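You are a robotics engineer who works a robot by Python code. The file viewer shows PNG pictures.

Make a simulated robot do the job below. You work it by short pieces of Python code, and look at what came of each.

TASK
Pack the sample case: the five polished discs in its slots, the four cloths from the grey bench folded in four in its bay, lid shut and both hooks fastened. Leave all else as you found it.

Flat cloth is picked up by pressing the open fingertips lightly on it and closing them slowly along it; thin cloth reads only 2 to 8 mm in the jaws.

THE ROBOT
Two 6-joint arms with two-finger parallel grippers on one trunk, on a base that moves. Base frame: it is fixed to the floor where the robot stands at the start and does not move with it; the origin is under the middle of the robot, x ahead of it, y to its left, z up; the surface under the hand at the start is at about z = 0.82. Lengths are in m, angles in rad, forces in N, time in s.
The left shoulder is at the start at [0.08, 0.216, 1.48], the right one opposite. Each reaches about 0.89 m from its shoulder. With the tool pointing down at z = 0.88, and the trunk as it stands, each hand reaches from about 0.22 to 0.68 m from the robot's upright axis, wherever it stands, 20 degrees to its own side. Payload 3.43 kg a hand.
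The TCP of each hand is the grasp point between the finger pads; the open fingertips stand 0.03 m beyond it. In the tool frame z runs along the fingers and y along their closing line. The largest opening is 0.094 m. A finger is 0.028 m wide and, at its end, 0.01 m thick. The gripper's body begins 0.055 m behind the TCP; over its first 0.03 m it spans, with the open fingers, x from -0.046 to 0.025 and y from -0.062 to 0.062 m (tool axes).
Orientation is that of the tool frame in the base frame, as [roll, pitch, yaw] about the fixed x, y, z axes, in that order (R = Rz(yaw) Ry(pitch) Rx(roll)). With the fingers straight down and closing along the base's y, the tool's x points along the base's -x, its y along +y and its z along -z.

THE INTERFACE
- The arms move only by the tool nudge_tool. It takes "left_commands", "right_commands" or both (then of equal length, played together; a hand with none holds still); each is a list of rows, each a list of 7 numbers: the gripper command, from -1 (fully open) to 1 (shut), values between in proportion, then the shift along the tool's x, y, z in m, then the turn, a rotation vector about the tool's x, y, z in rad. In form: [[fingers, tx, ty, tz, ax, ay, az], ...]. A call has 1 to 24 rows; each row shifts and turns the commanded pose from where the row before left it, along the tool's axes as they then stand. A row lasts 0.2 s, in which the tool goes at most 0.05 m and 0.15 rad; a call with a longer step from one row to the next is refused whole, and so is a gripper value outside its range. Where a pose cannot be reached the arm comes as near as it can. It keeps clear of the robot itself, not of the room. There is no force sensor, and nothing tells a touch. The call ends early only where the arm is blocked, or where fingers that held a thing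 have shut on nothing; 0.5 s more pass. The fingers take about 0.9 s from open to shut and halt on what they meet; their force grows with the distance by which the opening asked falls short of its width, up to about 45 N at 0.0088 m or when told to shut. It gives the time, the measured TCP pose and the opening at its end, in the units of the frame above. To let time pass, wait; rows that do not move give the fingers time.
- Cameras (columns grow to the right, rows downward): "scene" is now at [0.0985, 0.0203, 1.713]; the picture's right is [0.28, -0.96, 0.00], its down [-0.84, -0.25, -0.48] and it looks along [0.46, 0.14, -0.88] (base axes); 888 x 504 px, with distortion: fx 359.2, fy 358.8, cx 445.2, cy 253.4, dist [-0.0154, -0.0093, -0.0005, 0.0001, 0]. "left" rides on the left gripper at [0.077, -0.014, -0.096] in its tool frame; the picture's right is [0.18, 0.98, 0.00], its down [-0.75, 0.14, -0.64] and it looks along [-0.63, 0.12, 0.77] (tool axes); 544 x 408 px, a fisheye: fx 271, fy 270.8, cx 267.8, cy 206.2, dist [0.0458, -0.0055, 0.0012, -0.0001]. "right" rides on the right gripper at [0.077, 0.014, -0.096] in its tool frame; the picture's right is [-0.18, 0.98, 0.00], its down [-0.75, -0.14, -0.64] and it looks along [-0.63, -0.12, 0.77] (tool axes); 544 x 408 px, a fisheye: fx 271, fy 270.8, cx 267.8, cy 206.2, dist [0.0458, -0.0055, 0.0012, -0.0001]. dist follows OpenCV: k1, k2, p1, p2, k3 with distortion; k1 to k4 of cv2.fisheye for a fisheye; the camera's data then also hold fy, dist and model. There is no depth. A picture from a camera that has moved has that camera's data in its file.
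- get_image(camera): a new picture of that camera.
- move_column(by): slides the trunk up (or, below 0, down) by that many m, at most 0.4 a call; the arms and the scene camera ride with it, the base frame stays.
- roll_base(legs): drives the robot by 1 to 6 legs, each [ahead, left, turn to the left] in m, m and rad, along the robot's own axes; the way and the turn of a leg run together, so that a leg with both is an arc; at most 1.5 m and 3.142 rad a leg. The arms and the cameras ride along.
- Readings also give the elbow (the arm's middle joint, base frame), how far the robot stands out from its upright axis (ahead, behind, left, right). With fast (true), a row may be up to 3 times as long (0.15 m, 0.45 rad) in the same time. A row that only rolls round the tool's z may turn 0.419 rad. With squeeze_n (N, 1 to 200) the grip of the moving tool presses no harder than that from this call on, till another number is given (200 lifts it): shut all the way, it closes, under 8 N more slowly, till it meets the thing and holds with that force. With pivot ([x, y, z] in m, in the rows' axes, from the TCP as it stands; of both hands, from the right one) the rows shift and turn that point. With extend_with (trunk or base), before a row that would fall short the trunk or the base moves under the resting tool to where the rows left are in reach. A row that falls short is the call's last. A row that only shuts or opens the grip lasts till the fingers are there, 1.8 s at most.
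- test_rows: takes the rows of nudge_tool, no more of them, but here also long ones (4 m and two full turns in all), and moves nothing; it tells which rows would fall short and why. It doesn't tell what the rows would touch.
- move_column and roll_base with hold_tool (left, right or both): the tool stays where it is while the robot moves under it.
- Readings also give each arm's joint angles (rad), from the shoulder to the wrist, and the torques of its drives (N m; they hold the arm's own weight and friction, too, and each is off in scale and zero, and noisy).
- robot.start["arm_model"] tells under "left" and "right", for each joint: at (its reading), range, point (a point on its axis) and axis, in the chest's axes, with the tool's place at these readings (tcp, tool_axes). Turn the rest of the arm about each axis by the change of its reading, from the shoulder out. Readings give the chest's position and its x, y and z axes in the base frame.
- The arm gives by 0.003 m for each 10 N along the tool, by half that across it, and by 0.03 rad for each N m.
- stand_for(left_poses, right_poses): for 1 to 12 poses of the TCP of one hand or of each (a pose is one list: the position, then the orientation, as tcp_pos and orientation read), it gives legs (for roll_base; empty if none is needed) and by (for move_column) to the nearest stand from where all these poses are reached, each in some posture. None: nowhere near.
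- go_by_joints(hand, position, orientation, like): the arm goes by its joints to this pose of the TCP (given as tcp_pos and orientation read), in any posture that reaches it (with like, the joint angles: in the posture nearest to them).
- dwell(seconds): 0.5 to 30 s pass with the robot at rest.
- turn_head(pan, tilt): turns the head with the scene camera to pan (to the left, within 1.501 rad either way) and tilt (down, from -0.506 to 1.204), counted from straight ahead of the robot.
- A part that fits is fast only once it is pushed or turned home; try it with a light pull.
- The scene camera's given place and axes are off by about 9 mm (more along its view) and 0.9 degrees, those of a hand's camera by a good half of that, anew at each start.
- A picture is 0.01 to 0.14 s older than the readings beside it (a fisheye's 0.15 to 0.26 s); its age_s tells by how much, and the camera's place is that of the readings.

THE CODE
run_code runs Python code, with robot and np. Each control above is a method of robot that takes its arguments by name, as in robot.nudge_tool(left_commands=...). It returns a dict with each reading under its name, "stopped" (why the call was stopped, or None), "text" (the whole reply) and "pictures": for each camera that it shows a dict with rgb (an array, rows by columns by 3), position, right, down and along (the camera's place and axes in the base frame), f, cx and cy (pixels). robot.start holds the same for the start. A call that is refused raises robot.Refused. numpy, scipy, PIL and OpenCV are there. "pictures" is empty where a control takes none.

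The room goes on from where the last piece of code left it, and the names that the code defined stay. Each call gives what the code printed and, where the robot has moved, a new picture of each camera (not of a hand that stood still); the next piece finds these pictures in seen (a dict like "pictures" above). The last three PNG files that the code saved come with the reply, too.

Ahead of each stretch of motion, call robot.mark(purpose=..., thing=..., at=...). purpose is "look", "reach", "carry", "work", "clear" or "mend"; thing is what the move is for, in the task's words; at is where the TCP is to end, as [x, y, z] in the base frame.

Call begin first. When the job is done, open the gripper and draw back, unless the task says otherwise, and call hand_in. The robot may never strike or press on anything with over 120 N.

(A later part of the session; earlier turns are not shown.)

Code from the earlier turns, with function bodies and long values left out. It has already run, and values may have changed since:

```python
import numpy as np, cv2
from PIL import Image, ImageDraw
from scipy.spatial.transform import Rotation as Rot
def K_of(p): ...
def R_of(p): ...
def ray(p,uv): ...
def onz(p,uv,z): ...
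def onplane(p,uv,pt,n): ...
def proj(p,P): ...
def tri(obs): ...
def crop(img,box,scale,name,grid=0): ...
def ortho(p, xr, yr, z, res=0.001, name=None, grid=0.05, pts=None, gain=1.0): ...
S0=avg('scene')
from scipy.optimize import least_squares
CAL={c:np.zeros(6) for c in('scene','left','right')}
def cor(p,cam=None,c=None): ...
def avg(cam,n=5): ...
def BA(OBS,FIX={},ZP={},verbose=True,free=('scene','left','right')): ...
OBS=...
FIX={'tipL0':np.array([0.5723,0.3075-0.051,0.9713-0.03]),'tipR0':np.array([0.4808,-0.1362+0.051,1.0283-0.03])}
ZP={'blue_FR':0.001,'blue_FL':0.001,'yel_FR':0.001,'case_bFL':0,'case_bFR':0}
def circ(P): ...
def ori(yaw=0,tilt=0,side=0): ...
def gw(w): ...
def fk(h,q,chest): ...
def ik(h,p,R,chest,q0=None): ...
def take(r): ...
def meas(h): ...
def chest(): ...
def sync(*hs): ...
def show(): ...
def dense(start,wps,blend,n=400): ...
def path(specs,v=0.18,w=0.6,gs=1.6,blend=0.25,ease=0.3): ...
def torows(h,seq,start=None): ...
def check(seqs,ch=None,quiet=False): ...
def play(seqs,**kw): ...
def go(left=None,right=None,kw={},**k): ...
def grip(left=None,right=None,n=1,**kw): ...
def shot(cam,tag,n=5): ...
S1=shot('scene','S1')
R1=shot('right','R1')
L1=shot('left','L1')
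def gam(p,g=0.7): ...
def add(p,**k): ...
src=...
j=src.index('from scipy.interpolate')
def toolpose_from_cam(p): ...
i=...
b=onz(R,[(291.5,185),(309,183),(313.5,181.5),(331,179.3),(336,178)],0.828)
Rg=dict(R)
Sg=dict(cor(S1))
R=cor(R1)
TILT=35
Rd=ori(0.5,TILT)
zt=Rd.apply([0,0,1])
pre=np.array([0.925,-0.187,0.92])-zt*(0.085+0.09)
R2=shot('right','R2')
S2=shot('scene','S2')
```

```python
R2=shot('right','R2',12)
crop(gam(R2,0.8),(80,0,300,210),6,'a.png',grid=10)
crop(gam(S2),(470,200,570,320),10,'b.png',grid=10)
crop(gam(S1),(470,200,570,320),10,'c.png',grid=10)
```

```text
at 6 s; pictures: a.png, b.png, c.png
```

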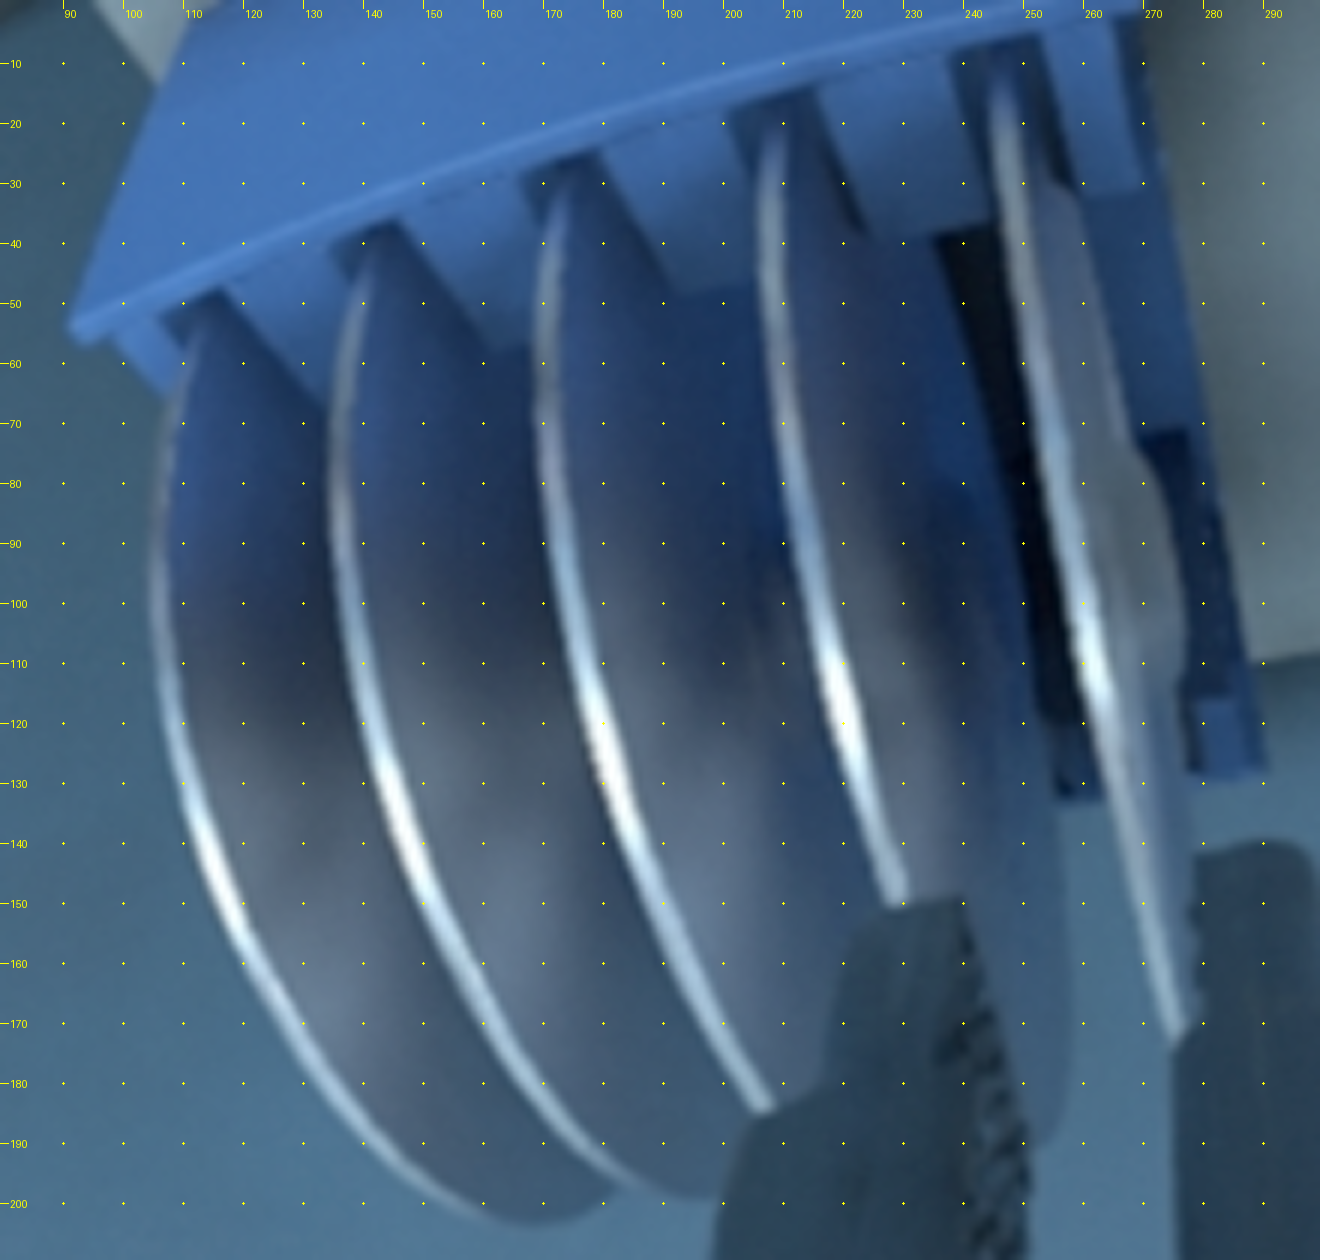

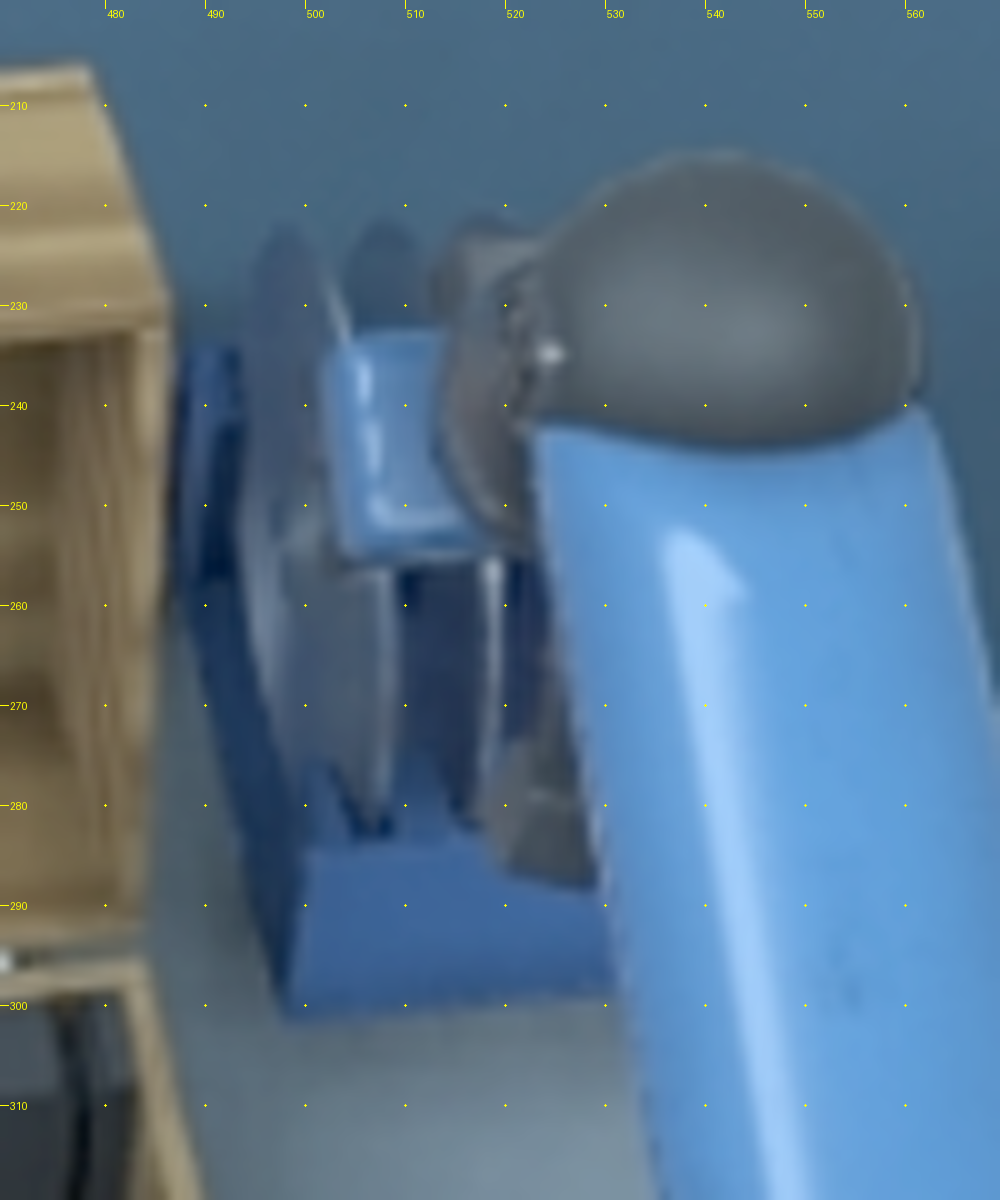

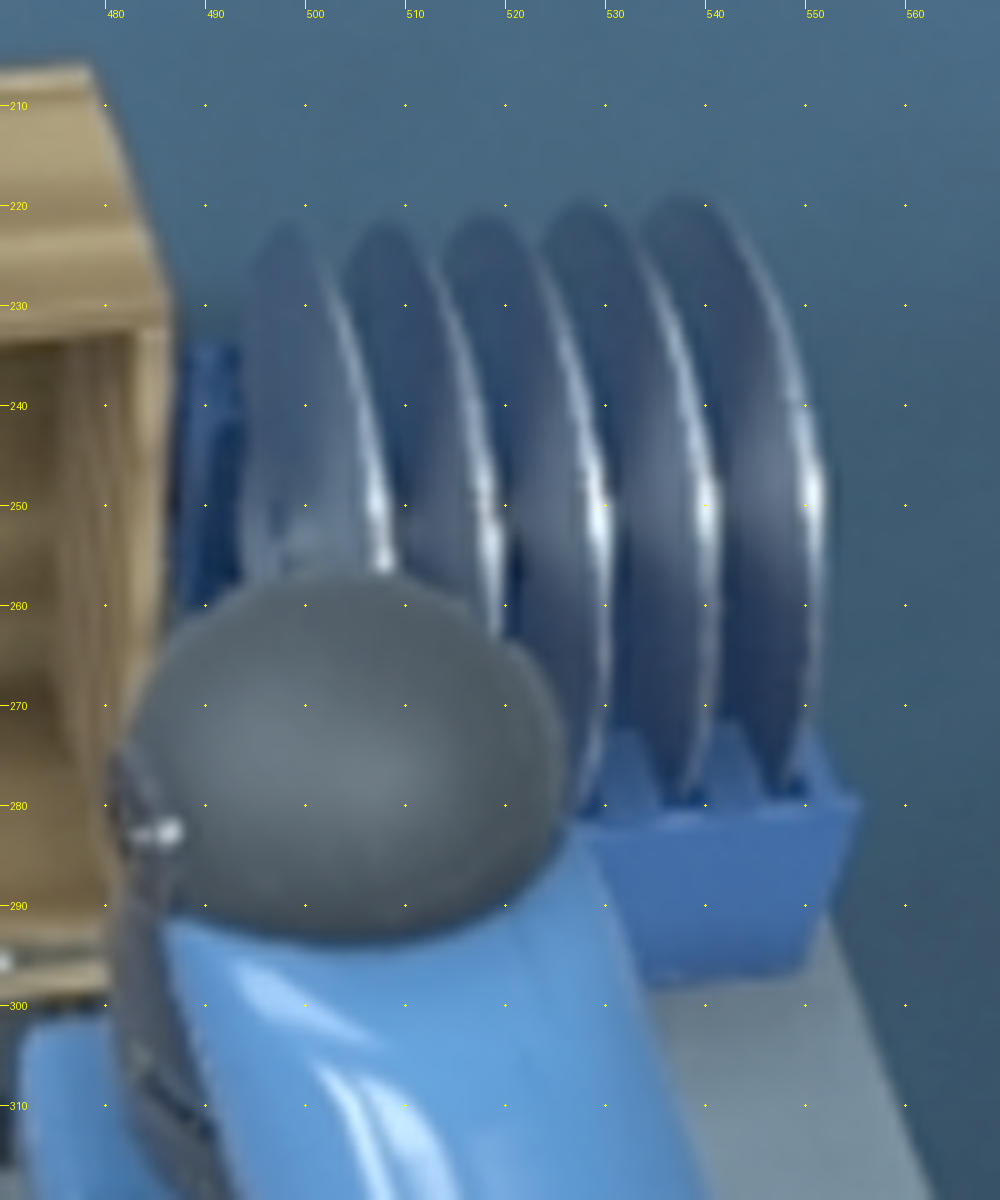

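```python
add(R2,rack_tFR=(90.5,53.5)); add(S2,rack_bFL=(497.7,301.7))
RIM={
1:[(R2,[(246.3,20),(248.3,40),(251.7,60),(255.5,80),(260,100),(263.3,120),(267.5,140),(272,160),(275,170)]),
   (S1,[(503.3,231),(505.7,240),(507.3,250),(507.9,255.5),(498.3,222)]),(S2,[(508,263),(508,270),(507.3,277)]),(S0,[(596.5,180),(600.5,170),(605.3,157),(608,147),(610,138),(608.5,123)])],
2:[(R2,[(208,30),(207.7,45),(209,60),(211.7,80),(215.5,100),(220,120),(225.7,140),(228.7,148)]),
   (S1,[(514.3,231),(517,240),(518.3,250),(518.8,260),(508,222)]),(S2,[(518.7,268),(517.5,277)]),(S0,[(607,183),(612.7,170),(617,158),(620,147),(622,137),(619,126)])],
3:[(R2,[(172,40),(170.5,55),(170.5,70),(172.7,90),(176.7,110),(181.3,130),(188.7,150),(198.3,170),(206,183)]),
   (S1,[(525.3,231),(528,240),(529.4,251),(529.8,262),(529.3,272),(518.3,221)]),(S0,[(618,185),(624,172),(628.7,160),(631.7,149),(633.3,138),(630.3,127.7)])],
4:[(R2,[(138.5,55),(136.3,70),(136.3,90),(139.3,110),(144.3,130),(151.7,150),(162.5,170),(177,192)]),
   (S1,[(535.7,230),(538.7,240),(540.3,250),(540.7,262),(540,272),(528,220)]),(S0,[(629,187),(635.7,174),(640.7,162),(643.7,151),(645,141),(641.3,129.7)])],
5:[(R2,[(109,68),(106.3,85),(106,100),(108.5,120),(114.3,140),(122,160),(133.5,180),(150,197.5),(168,203)]),
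   (S1,[(546,229),(549.3,239),(550.9,249),(551.2,261),(550.3,271),(538,219.3)]),(S0,[(640,190),(647.3,177),(652.5,164),(655.5,153),(657,143),(652,131.7)])]}
PT,ZT=BA(OBS,FIX,ZP,verbose=False); print(CAL,ZT,PT['rack_tFR'],PT['rack_bFL'],PT['rack_bFR'])
th=np.linspace(0,2*np.pi,720)
def circpts(c,yaw,lean,r):
    R=Rot.from_euler('z',yaw)*Rot.from_euler('x',lean)
    return c+R.apply(np.c_[r*np.cos(th),0*th,r*np.sin(th)])
def dist_curve(uv,C):
    out=[]
    for q in uv:
        d=np.linalg.norm(C-q,axis=1);i=d.argmin();t=C[(i+1)%len(C)]-C[i-1];t/=np.linalg.norm(t)+1e-9
        out.append(t[0]*(q-C[i])[1]-t[1]*(q-C[i])[0])
    return np.array(out)
def resd(x):
    r=[]
    for k in RIM:
        C=circpts(np.array([x[0],x[4+2*(k-1)],x[1]]),x[3],x[5+2*(k-1)],x[2])
        for p,uv in RIM[k]: r.append(dist_curve(np.array(uv,float),proj(cor(p),C)))
    return np.concatenate(r)
x0=[0.925,0.915,0.09,0]+sum([[-0.187-0.03*i,0] for i in range(5)],[])
s=least_squares(resd,x0,x_scale=0.01,loss='soft_l1',diff_step=None);print(s.x,np.std(s.fun))
print(np.sqrt(np.diag(np.linalg.inv(s.jac.T@s.jac)))*np.std(s.fun))
DX=s.x.copy()
im=cv2.resize(gam(R2)[0:220,80:300],None,fx=5,fy=5,interpolation=cv2.INTER_CUBIC)
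for k in RIM:
    C=proj(cor(R2),circpts(np.array([DX[0],DX[4+2*(k-1)],DX[1]]),DX[3],DX[5+2*(k-1)],DX[2]))
    for q in C[::6]: cv2.circle(im,(int((q[0]-80+.5)*5),int((q[1]+.5)*5)),1,(255,255,0),-1)
Image.fromarray(im).save('a.png')
```

```text
{'scene': array([-0.0011, -0.0143,  0.0126,  0.0007,  0.005 ,  0.0011]), 'left': array([-0.0024, -0.0026,  0.0075,  0.0039, -0.0001,  0.0039]), 'right': array([-0.003 , -0.0008,  0.0048,  0.0019, -0.0006,  0.0027])} 0.8192446737167607 [ 0.8301 -0.3264  0.9032] [ 0.8281 -0.1675  0.8192] [ 0.8277 -0.3254  0.8192]
[ 0.9318  0.9233  0.0899 -0.002  -0.1882 -0.0178 -0.2188 -0.0229 -0.2494 -0.0291 -0.2797 -0.0341 -0.3096 -0.0293] 0.2692210434915583
[0.0004 0.0007 0.0005 0.0027 0.0003 0.0031 0.0004 0.0039 0.0005 0.0051 0.0006 0.0065 0.0006 0.0075]
at 6 s; pictures: a.png
```

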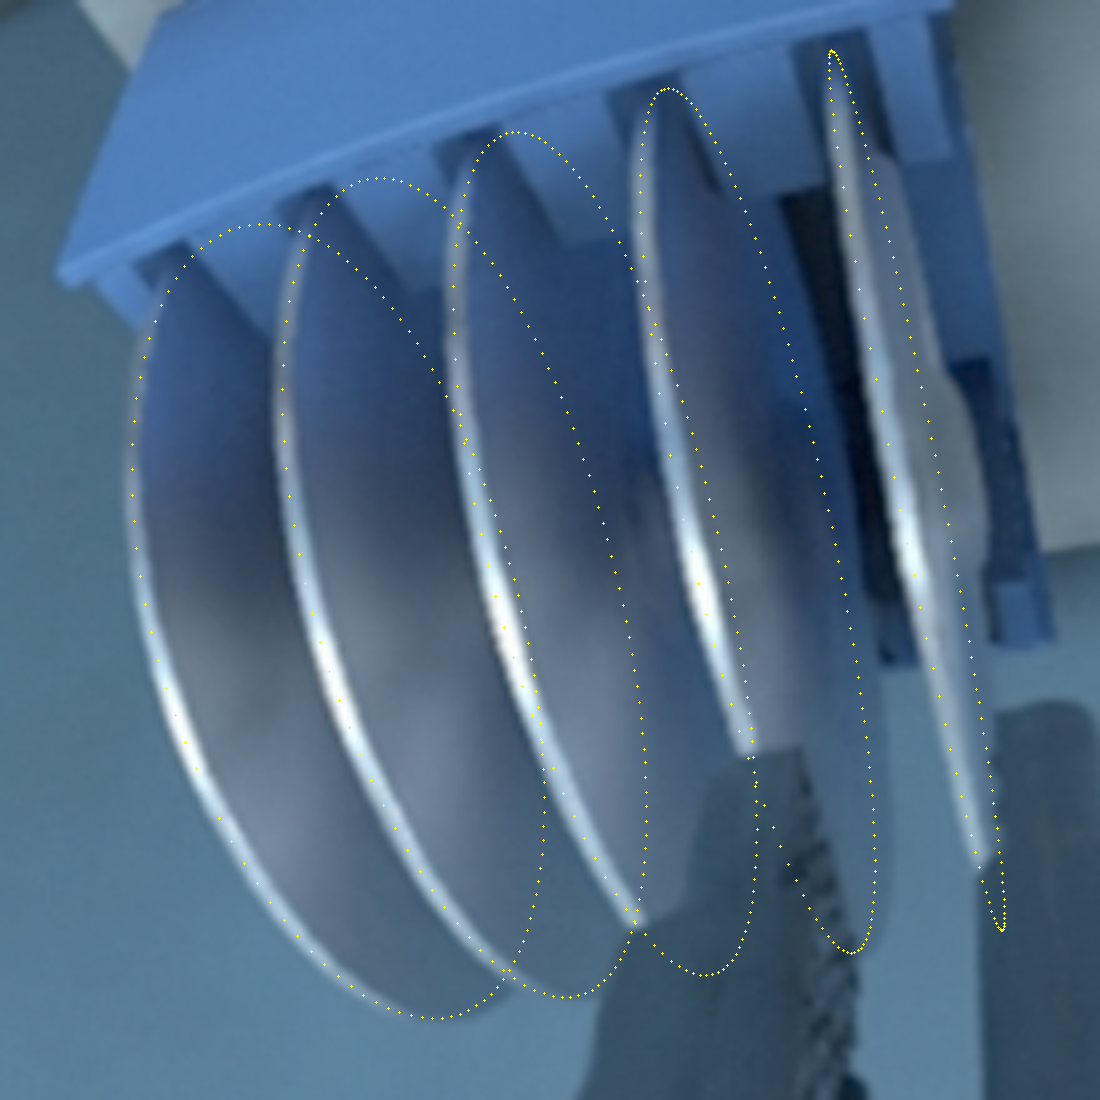

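```python
DY=[-0.1862,-0.2166,-0.2468,-0.2769,-0.3070]
Rd=ori(0.3,35); zt=Rd.apply([0,0,1])
def gpt(i): return np.array([0.932,DY[i],0.923])-zt*0.085
g=gpt(0)
robot.mark(purpose='reach',thing='first polished disc',at=list(g))
go(right=[(g-zt*0.045,Rd,gw(0.0145),0.12),(g,Rd,gw(0.0145),0.07)])
show()
R3=shot('right','R3')
grip(right=1)
show()
R4=shot('right','R4')
crop(gam(R3),(130,0,400,300),4,'a.png',grid=10)
crop(gam(R4),(130,0,400,300),4,'b.png',grid=10)
```

```text
left tcp [0.7027 0.3474 0.9713] err mm [ 0.   0.  -0.1] rot [0. 0. 0.] w 0.094 q [0.185, 0.419, 0.0, 1.307, 0.0, -1.724, -0.185] tq [0.24, 17.33, 0.08, 7.43, 0.0, 0.07, -0.06]
right tcp [ 0.8834 -0.1864  0.9928] err mm [0.2 0.1 0.2] rot [-0.001  0.004  0.006] w 0.0154 q [0.021, 0.614, 0.0, 0.935, 0.021, -0.941, -0.038] tq [-0.61, 19.43, 0.42, 6.18, 0.02, 0.5, 0.14]
clock 7.6 base [0.1323, 0.0426, -0.005] chest [0.1308, 0.0398, 1.4803] stopped None
left tcp [0.7031 0.3474 0.9711] err mm [ 0.4  0.  -0.3] rot [0. 0. 0.] w 0.094 q [0.185, 0.419, 0.0, 1.307, 0.0, -1.724, -0.185] tq [0.11, 17.15, 0.18, 7.46, -0.01, 0.03, -0.06]
right tcp [ 0.8833 -0.1862  0.9923] err mm [ 0.1  0.3 -0.3] rot [-0.003  0.002 -0.004] w 0.007 q [0.019, 0.611, 0.0, 0.937, 0.012, -0.941, -0.024] tq [-0.19, 20.02, 0.53, 6.02, 0.06, 0.44, 0.24]
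clock 8.9 base [0.1323, 0.0426, -0.005] chest [0.1313, 0.0398, 1.4803] stopped None
at 9 s; pictures: scene, right, a.png, b.png
```

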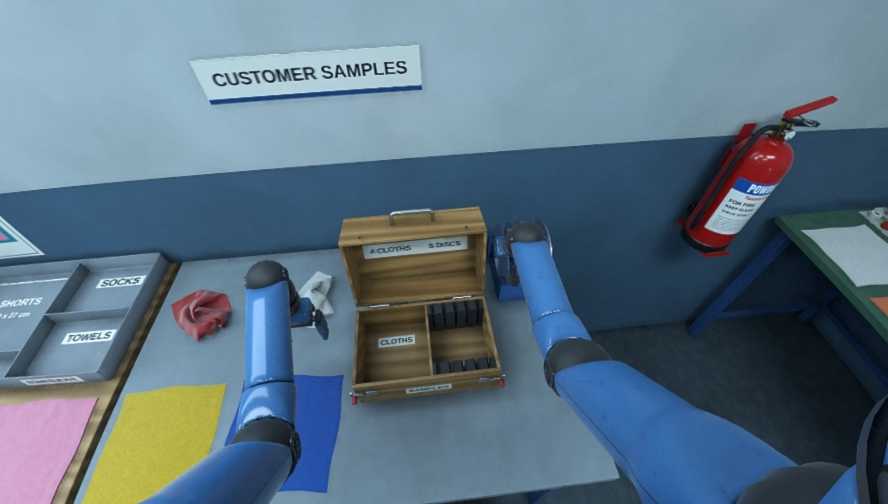

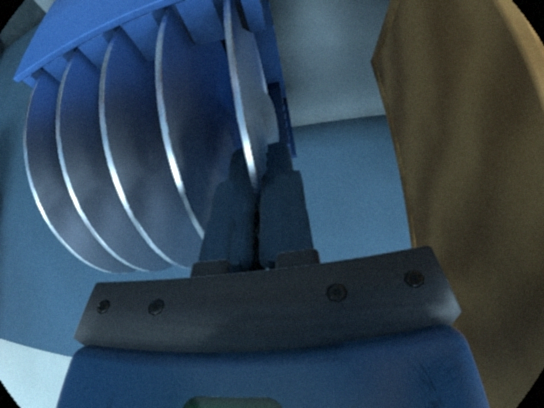

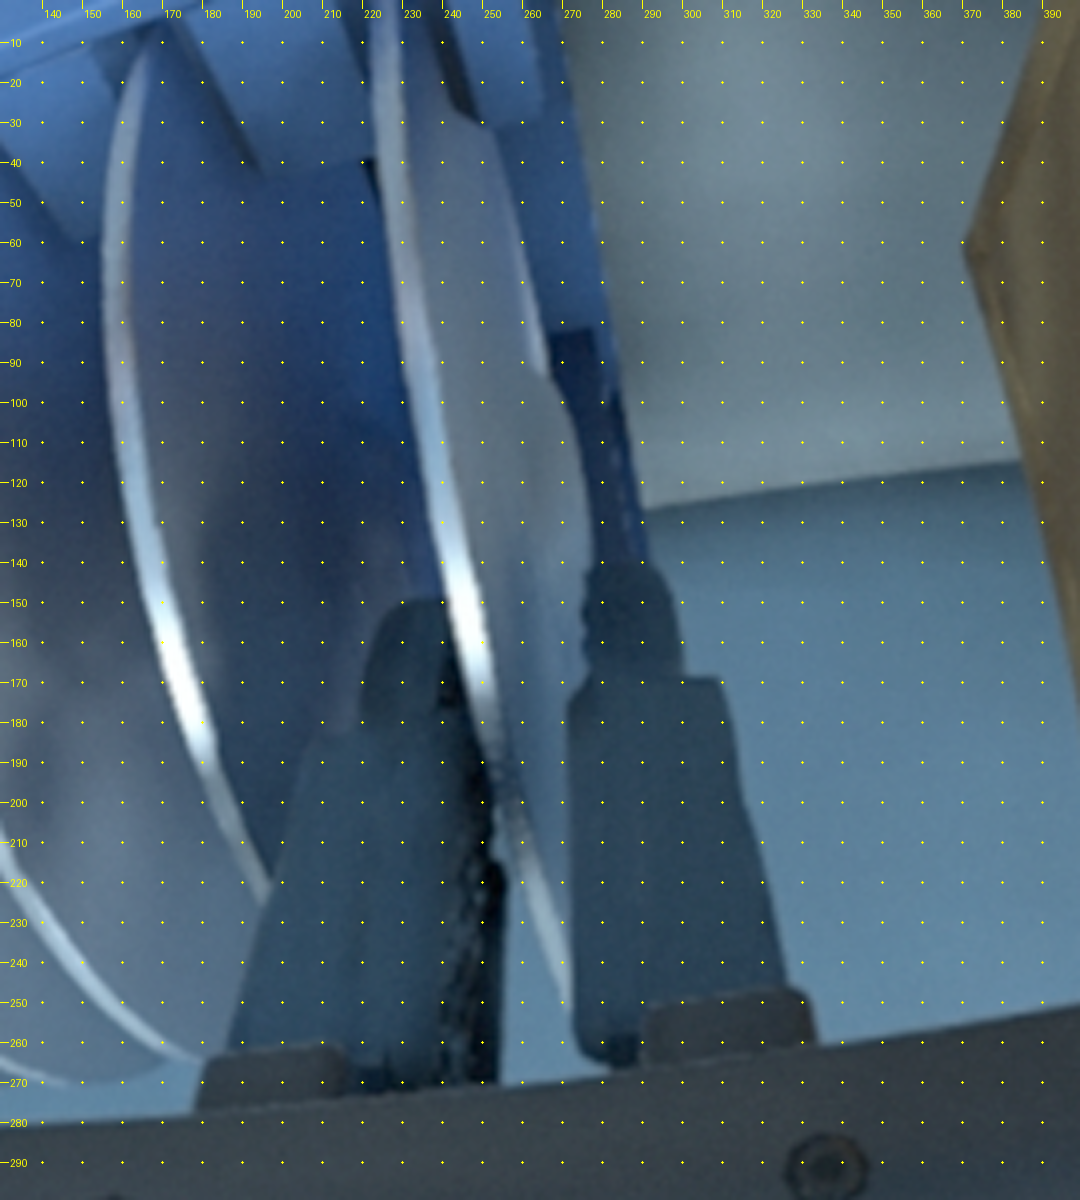

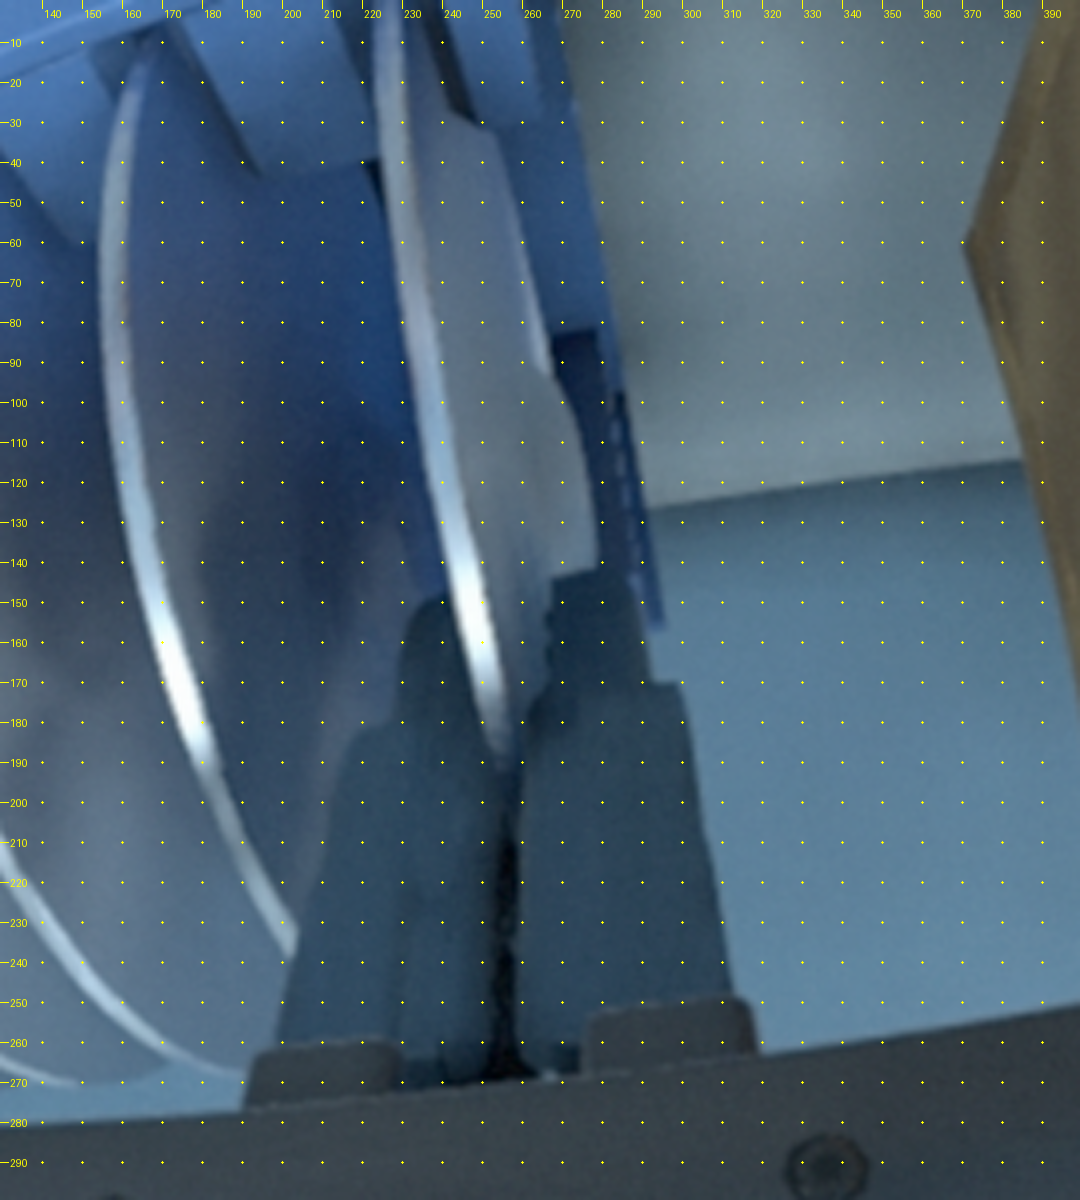

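```python
CY=np.radians(0.85)
SLOT=[np.array([0.680,0.0297-0.03*i,0.918]) for i in range(5)]
def dpose(c,tilt,yaw=0.85):
    R=ori(yaw,tilt); return (np.array(c)-R.apply([0,0,0.085]),R)
def W(c,tilt,yaw=0.85,g=None,v=None):
    p,R=dpose(c,tilt,yaw); return (p,R,g,v)
c0=np.array([0.932,DY[0],0.923])
hv=SLOT[0]+[0,0,0.108]
robot.mark(purpose='carry',thing='first polished disc',at=list(dpose(SLOT[0],12)[0]))
go(right=[W(c0+[0,0,0.03],35,0.3,v=0.07),W(c0+[0,0,0.095],35,0.3,v=0.14),W(c0+[-0.06,0,0.125],32,0.3),W([0.70,DY[0]+0.01,1.05],18),W([0.68,-0.10,1.05],14),W(hv+[0,-0.02,0.015],12),W(hv,12,v=0.1)])
show()
R5=shot('right','R5',8);S5=shot('scene','S5')
crop(gam(R5),(130,0,400,300),4,'a.png',grid=10)
crop(gam(S5),(380,260,520,400),8,'b.png',grid=10)
```

```text
right rows 19 ik err 0.0089 margin 0.00 joint 5 at [ 0.665 -0.13   1.132] elbow z min 1.143 max step 0.16 q end [-0.47  0.4   0.    1.77 -0.1  -1.98  0.4 ]
Traceback (most recent call last):
  File "code19", line 11, in <module>
    go(right=[W(c0+[0,0,0.03],35,0.3,v=0.07),W(c0+[0,0,0.095],35,0.3,v=0.14),W(c0+[-0.06,0,0.125],32,0.3),W([0.70,DY[0]+0.01,1.05],18),W([0.68,-0.10,1.05],14),W(hv+[0,-0.02,0.015],12),W(hv,12,v=0.1)])
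    ~~^^^^^^^^^^^^^^^^^^^^^^^^^^^^^^^^^^^^^^^^^^^^^^^^^^^^^^^^^^^^^^^^^^^^^^^^^^^^^^^^^^^^^^^^^^^^^^^^^^^^^^^^^^^^^^^^^^^^^^^^^^^^^^^^^^^^^^^^^^^^^^^^^^^^^^^^^^^^^^^^^^^^^^^^^^^^^^^^^^^^^^^^^^^^^^^^^^
RuntimeError: ik
at 9 s; pictures: none, as the robot has not moved
```

```python
TL=22
robot.mark(purpose='carry',thing='first polished disc',at=list(dpose(SLOT[0],TL)[0]))
go(right=[W(c0+[0,0,0.03],35,0.3,v=0.07),W(c0+[0,0,0.095],35,0.3,v=0.14),W(c0+[-0.06,0,0.125],33,0.3),W([0.70,DY[0]+0.01,1.047],26),W([0.68,-0.10,1.045],24),W(hv+[0,-0.02,0.012],TL),W(hv,TL,v=0.1)])
show()
R5=shot('right','R5',8);S5=shot('scene','S5')
crop(gam(R5),(130,0,400,300),4,'a.png',grid=10)
crop(gam(S5),(380,260,520,400),8,'b.png',grid=10)
```

```text
left tcp [0.703  0.3473 0.9712] err mm [ 0.3 -0.1 -0.2] rot [0. 0. 0.] w 0.094 q [0.185, 0.419, 0.0, 1.307, 0.0, -1.724, -0.185] tq [0.08, 17.14, 0.22, 7.45, 0.02, 0.07, -0.07]
right tcp [0.6477 0.0296 1.1049] err mm [-0.5  0.4  0.1] rot [-0.003 -0.    -0.003] w 0.007 q [-0.518, 0.274, 0.0, 1.913, -0.192, -1.845, 0.419] tq [0.19, 14.4, 0.66, 6.17, -0.15, 0.66, 0.08]
clock 13.0 base [0.1323, 0.0426, -0.005] chest [0.1311, 0.0398, 1.4803] stopped None
at 13 s; pictures: scene, right, a.png, b.png
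```

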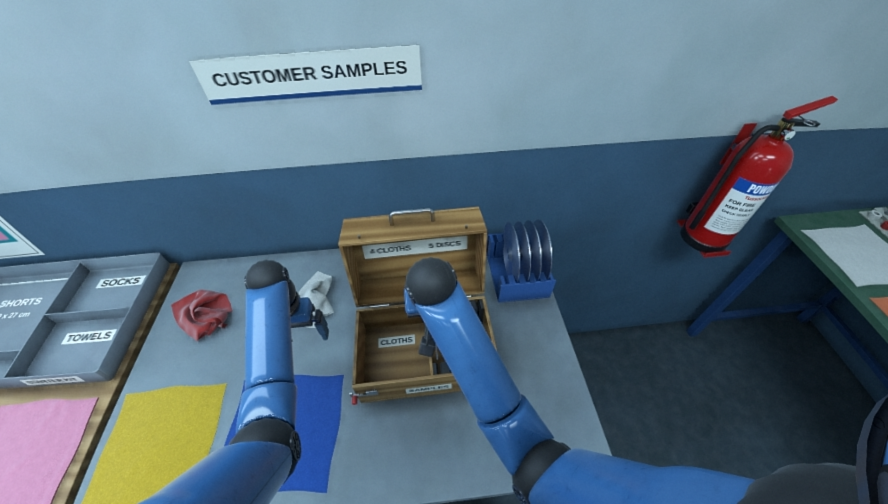

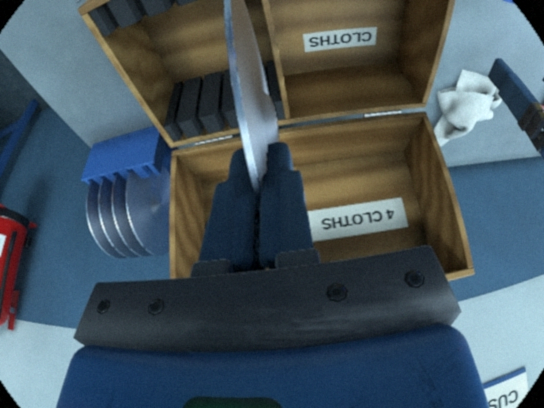

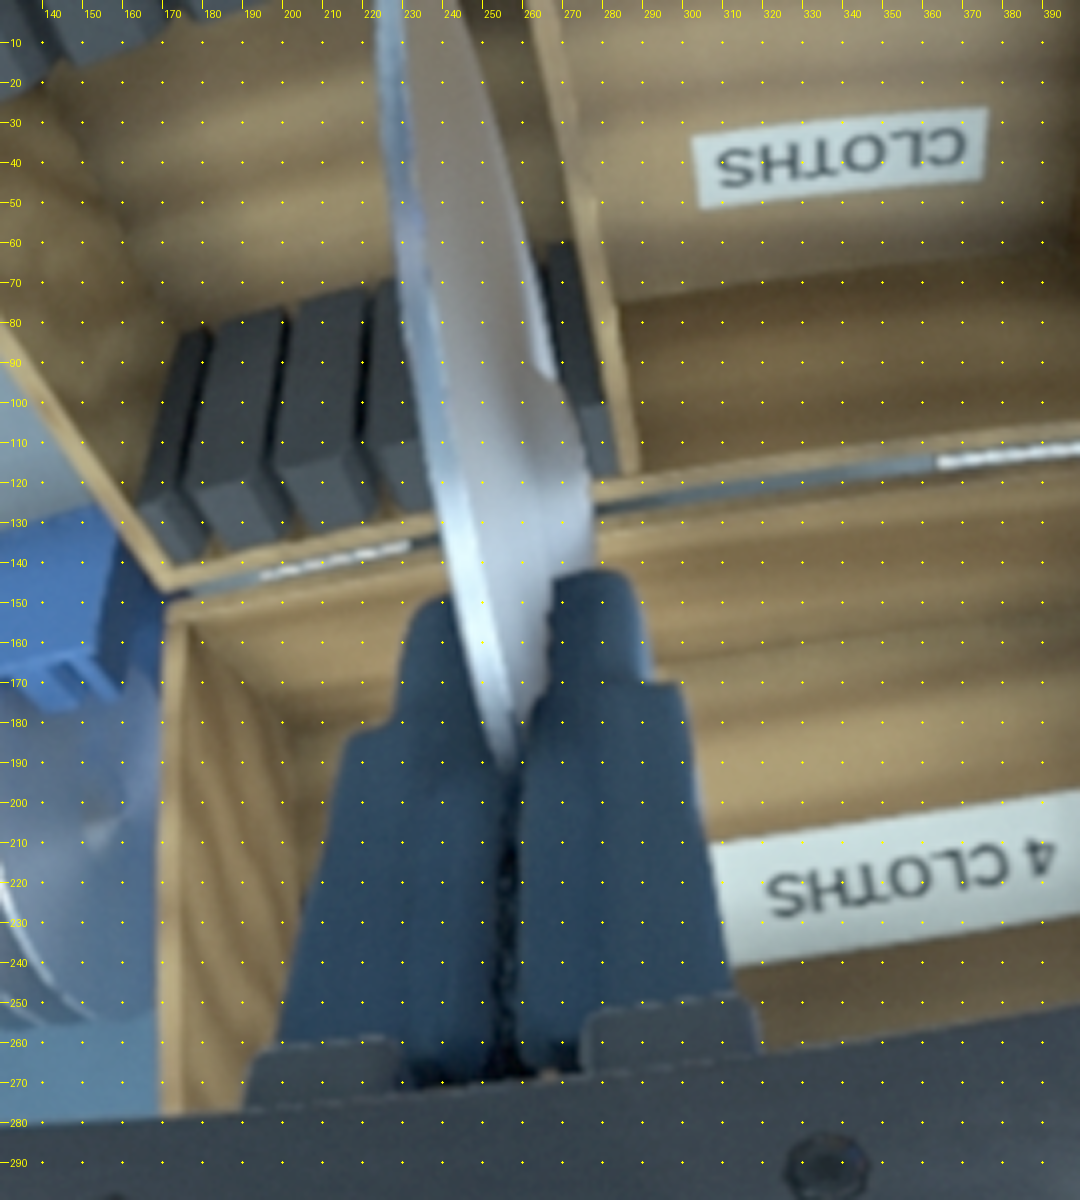

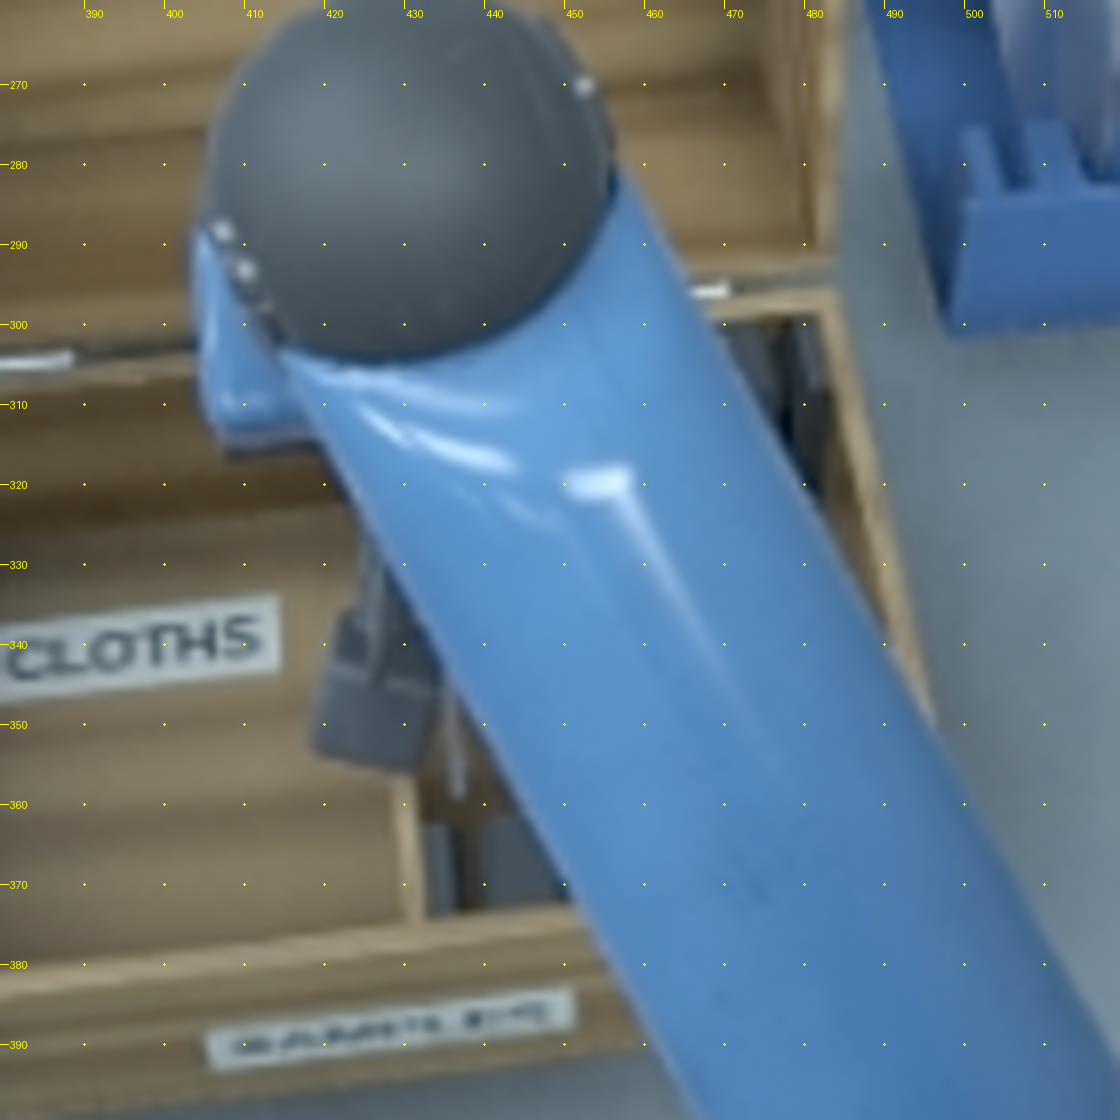

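```python
add(R5,clo_bl=(376.7,26),clo_tl=(375.3,44.3),clo_br=(302.3,34),clo_tr=(304.3,51.7),case_tBR=(168.5,147.5),hingeR=(213,139.3),rack_bFL=(154,125))
add(S5,case_tBR=(483.7,295.5))
PT,ZT=BA(OBS,FIX,ZP,verbose=True)
rimH=np.array([(226.3,5),(227,20),(229.3,40),(231.8,60),(234.7,80),(237.7,100),(241.3,120),(245.3,140),(250,160),(255,180)])
farH=np.array([(247,5),(252,25),(256.5,45),(260.5,65),(264.5,85)])
Pt,Rt=toolpose_from_cam(R5); q=cor(R5)
def discpts(Pt,Rt,dy,a,b,r=0.09):
    L=np.c_[r*np.sin(th),0*th,r*np.cos(th)]
    L[:,1]=dy+a*L[:,0]+b*L[:,2]
    return Pt+Rt.apply(L+[0,0,0.085])
for dy in(0,-0.001,-0.002,-0.003):
    C=proj(q,discpts(Pt,Rt,dy,0,0)); print(dy,np.round(dist_curve(rimH,C),1),np.round(dist_curve(farH,C),1))
f=lambda x:np.r_[dist_curve(rimH,proj(q,discpts(Pt,Rt,*x))),dist_curve(farH,proj(q,discpts(Pt,Rt,x[0]+0.0012,x[1],x[2])))]
s=least_squares(f,[-0.002,0,0],x_scale=[0.001,.01,.01]);print(s.x,np.round(s.fun,1))
Rg=dict(q);Rg['rgb']=gam(R5,0.6)
ortho(Rg,(0.58,0.82),(-0.15,0.08),0.917,0.00025,'a.png',grid=0.01)
```

```text
scene [-0.0017 -0.0141  0.0126  0.0001  0.0042  0.0005] sd [0.0033 0.0029 0.0011 0.0029 0.0033 0.0012]
left [-0.0032 -0.0011  0.0076  0.0037 -0.0002  0.0037] sd [0.0034 0.0034 0.002  0.0006 0.0005 0.0005]
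right [-0.0012  0.0019  0.0062  0.0014 -0.0004  0.0029] sd [0.0025 0.0024 0.0014 0.0004 0.0004 0.0005]
table 0.8203 0.001 rms 0.5809880978224259
blue_FR [0.6487 0.2765 0.8213] sd [0.7 0.6 1.1]
blue_FL [0.66   0.536  0.8212] sd [0.9 1.2 1.2]
yel_FR [0.6563 0.5796 0.8213] sd [1.  1.5 1.2]
case_bFL [0.5719 0.2277 0.8201] sd [0.7 0.7 1.1]
case_tFL [0.5725 0.227  0.9207] sd [1.  0.8 1.8]
sam_bl [0.5726 0.1116 0.8485] sd [0.6 0.8 0.9]
sam_tl [0.5732 0.1107 0.8779] sd [0.6 0.7 0.8]
sam_br [0.5748 0.0016 0.8477] sd [0.8 0.8 1.9]
clo_bl [0.7122 0.1865 0.8277] sd [1.4 1.2 2.1]
clo_tl [0.7415 0.1883 0.8265] sd [1.6 1.3 2.2]
clo_br [0.715  0.0865 0.8266] sd [0.9 0.8 1.4]
clo_tr [0.7427 0.0873 0.8273] sd [1.  0.8 1.4]
case_tBL [0.7787 0.2298 0.9245] sd [1.9 1.6 2. ]
case_bFR [ 0.5774 -0.1148  0.8203] sd [1.2 0.9 1.2]
sam_tr [0.5761 0.0006 0.8745] sd [0.9 1.  2.8]
case_tFR [ 0.5781 -0.1157  0.9203] sd [0.7 0.5 1.4]
case_tBR [ 0.7863 -0.112   0.9217] sd [2.2 0.9 2.1]
div_F [0.583  0.0438 0.9202] sd [0.7 0.9 1.3]
rack_bFL [ 0.8266 -0.1679  0.8205] sd [1.6 1.2 1.2]
hingeR [ 0.7904 -0.0501  0.9206] sd [2.1 0.7 2. ]
rack_tFR [ 0.8307 -0.3265  0.9025] sd [2.5 2.6 3.5]
rack_bFR [ 0.8271 -0.3248  0.8203] sd [2.4 2.1 1.2]
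pinL [0.8385 0.185  1.1327] sd [12.4  3.2 10.9]
pinR [ 0.8403 -0.065   1.1345] sd [11.9  2.1 10.4]
lid_tL [0.8493 0.2401 1.1085] sd [12.9  4.2 11.6]
lid_oL [0.9347 0.2355 1.107 ] sd [16.   4.5 12.9]
lid_oR [ 0.934  -0.1108  1.1121] sd [15.2  3.1 12.1]
lid_tR [ 0.8188 -0.1095  1.1409] sd [11.2  2.7 10. ]
lab_bl [0.9031 0.2037 0.9812] sd [15.   3.9 15.2]
lab_br [ 0.9108 -0.0817  0.9801] sd [14.9  2.6 14.9]
  big ('rack_bFL', 'right', 'R5', array([ 4.4, -0.7]))
0 [4.8 4.1 3.3 3.  2.9 3.1 2.9 2.7 2.1 1.5] [5.  3.2 2.1 1.1 0.7]
-0.001 [ 2.8  1.9  0.9  0.5  0.3  0.5  0.3  0.1 -0.4 -1. ] [6.4 4.4 3.2 2.2 1.7]
-0.002 [ 0.8 -0.4 -1.5 -2.  -2.2 -2.1 -2.3 -2.4 -3.  -3.4] [7.8 5.6 4.3 3.3 2.7]
-0.003 [-1.1 -2.5 -3.9 -4.4 -4.8 -4.7 -4.8 -5.  -5.5 -5.8] [9.2 6.9 5.5 4.3 3.8]
[ 0.0004 -0.014   0.0121] [ 2.4  1.3  0.2 -0.1 -0.2 -0.  -0.  -0.1 -0.4 -0.7  3.9  1.5  0.  -1.2 -1.9]
at 13 s; pictures: a.png
```

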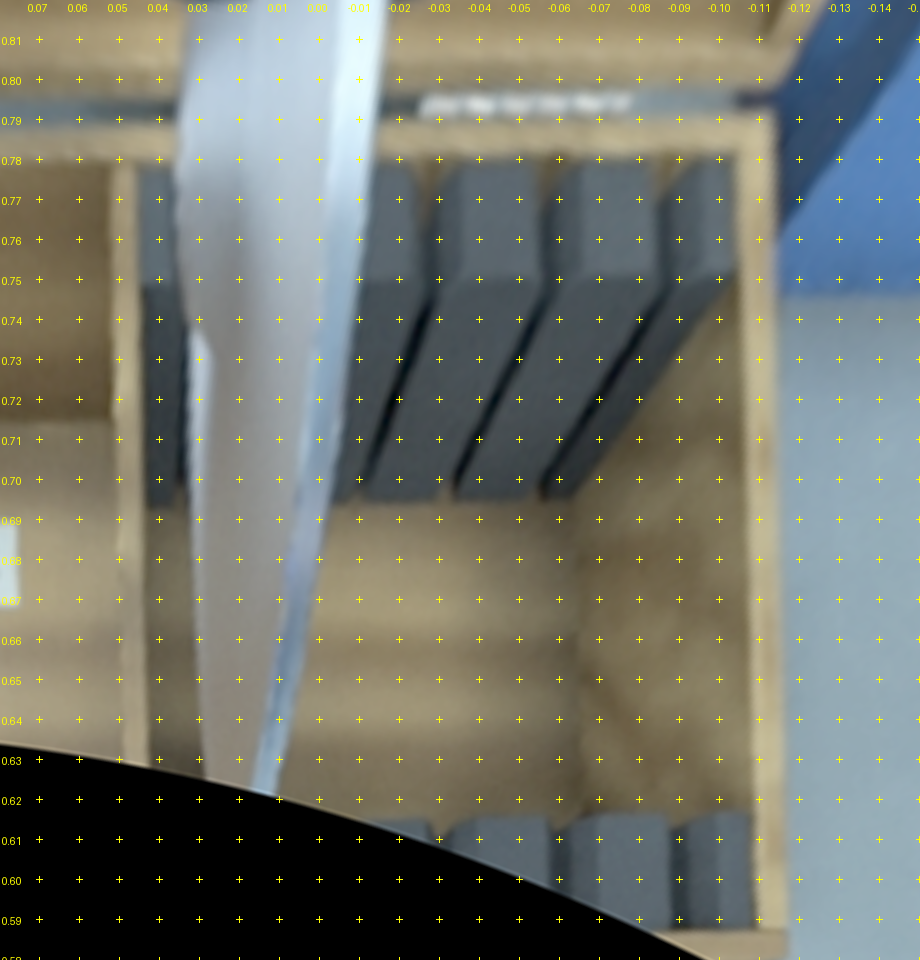

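```python
OBS['rack_bFL']=[o for o in OBS['rack_bFL'] if o[0] is not R5]
PT,ZT=BA(OBS,FIX,ZP,verbose=False)
SLOT=[np.array([0.6835,0.0305-0.0301*i,0.918]) for i in range(5)]
robot.mark(purpose='carry',thing='first polished disc',at=list(dpose(SLOT[0],TL)[0]))
go(right=[W(SLOT[0]+[0,0,0.085],TL,v=0.08),W(SLOT[0]+[0,0,0.03],TL,v=0.05),W(SLOT[0],TL,v=0.04)])
show()
R6=shot('right','R6',8)
crop(gam(R6),(130,0,400,300),4,'a.png',grid=10)
```

```text
left tcp [0.7011 0.3468 0.9724] err mm [-1.6 -0.6  1. ] rot [ 0.001 -0.002  0.   ] w 0.094 q [0.185, 0.419, 0.0, 1.306, 0.0, -1.724, -0.185] tq [0.05, 16.9, 0.22, 7.39, 0.0, 0.13, -0.05]
right tcp [0.6502 0.0294 1.003 ] err mm [-1.5 -0.6  6.2] rot [-0.006 -0.003  0.001] w 0.007 q [-0.515, 0.188, 0.0, 1.689, -0.187, -1.538, 0.471] tq [-1.83, 9.53, 0.71, 3.94, 0.58, 0.28, 0.51]
clock 15.7 base [0.1322, 0.0426, -0.005] chest [0.1282, 0.039, 1.4805] stopped None
at 16 s; pictures: scene, right, a.png
```

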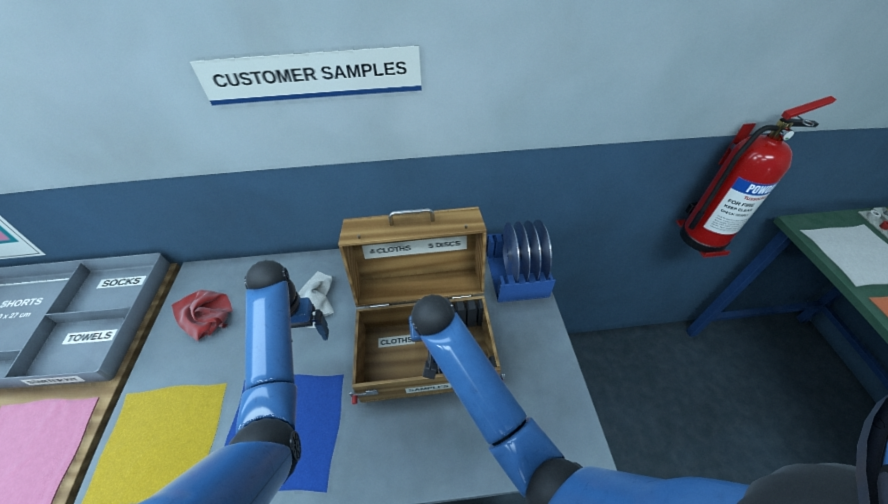

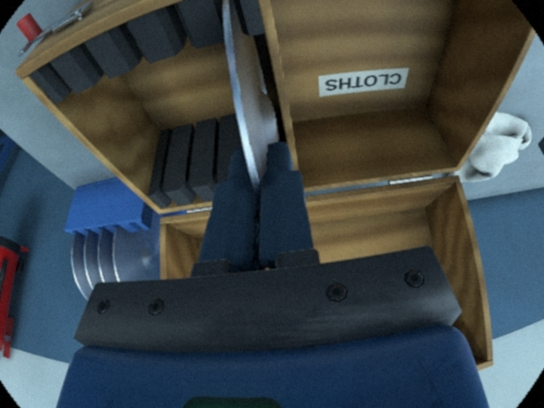

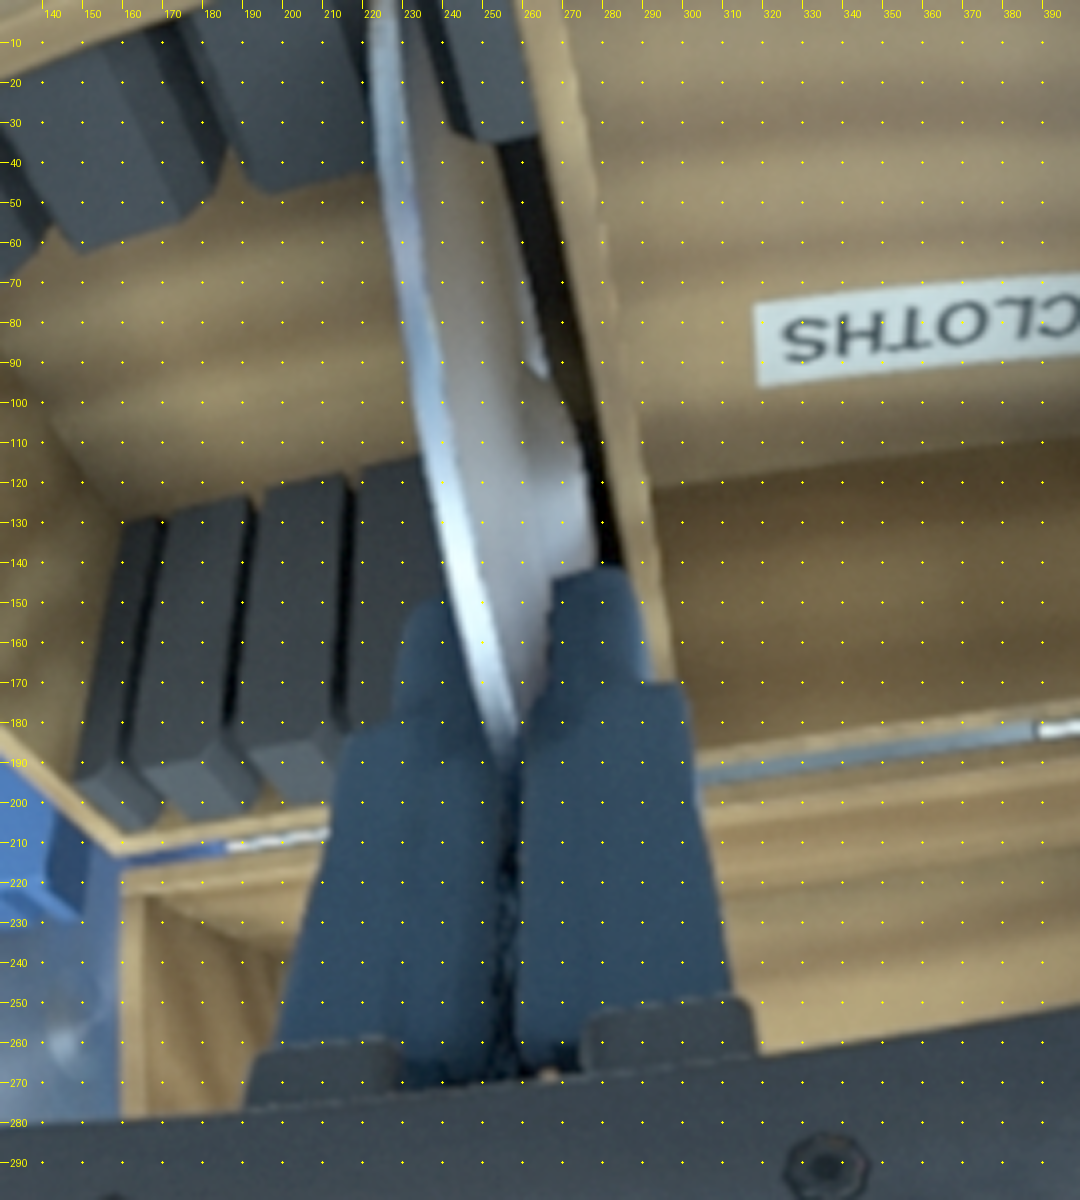

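```python
robot.mark(purpose='clear',thing='first polished disc',at=list(dpose(SLOT[0]+[0,0,0.005],TL)[0]))
p,R=dpose(SLOT[0]+[0,0,0.005],TL)
play({'right':[(p,R,1.0),(p,R,gw(0.0155))]})
show()
R7=shot('right','R7',8)
crop(gam(R7),(130,0,400,300),4,'a.png',grid=10)
```

```text
left tcp [0.7027 0.3474 0.9714] err mm [0. 0. 0.] rot [0. 0. 0.] w 0.094 q [0.185, 0.419, 0.0, 1.307, 0.0, -1.724, -0.185] tq [0.05, 17.04, 0.11, 7.3, -0.02, 0.11, -0.06]
right tcp [0.6513 0.0298 1.0025] err mm [-0.4 -0.2  0.7] rot [0.003 0.003 0.002] w 0.0161 q [-0.51, 0.187, 0.0, 1.695, -0.175, -1.541, 0.469] tq [-0.27, 12.59, 0.78, 5.95, -0.2, 0.22, 0.07]
clock 16.8 base [0.1323, 0.0427, -0.005] chest [0.1307, 0.0398, 1.4803] stopped None
at 17 s; pictures: scene, right, a.png
```

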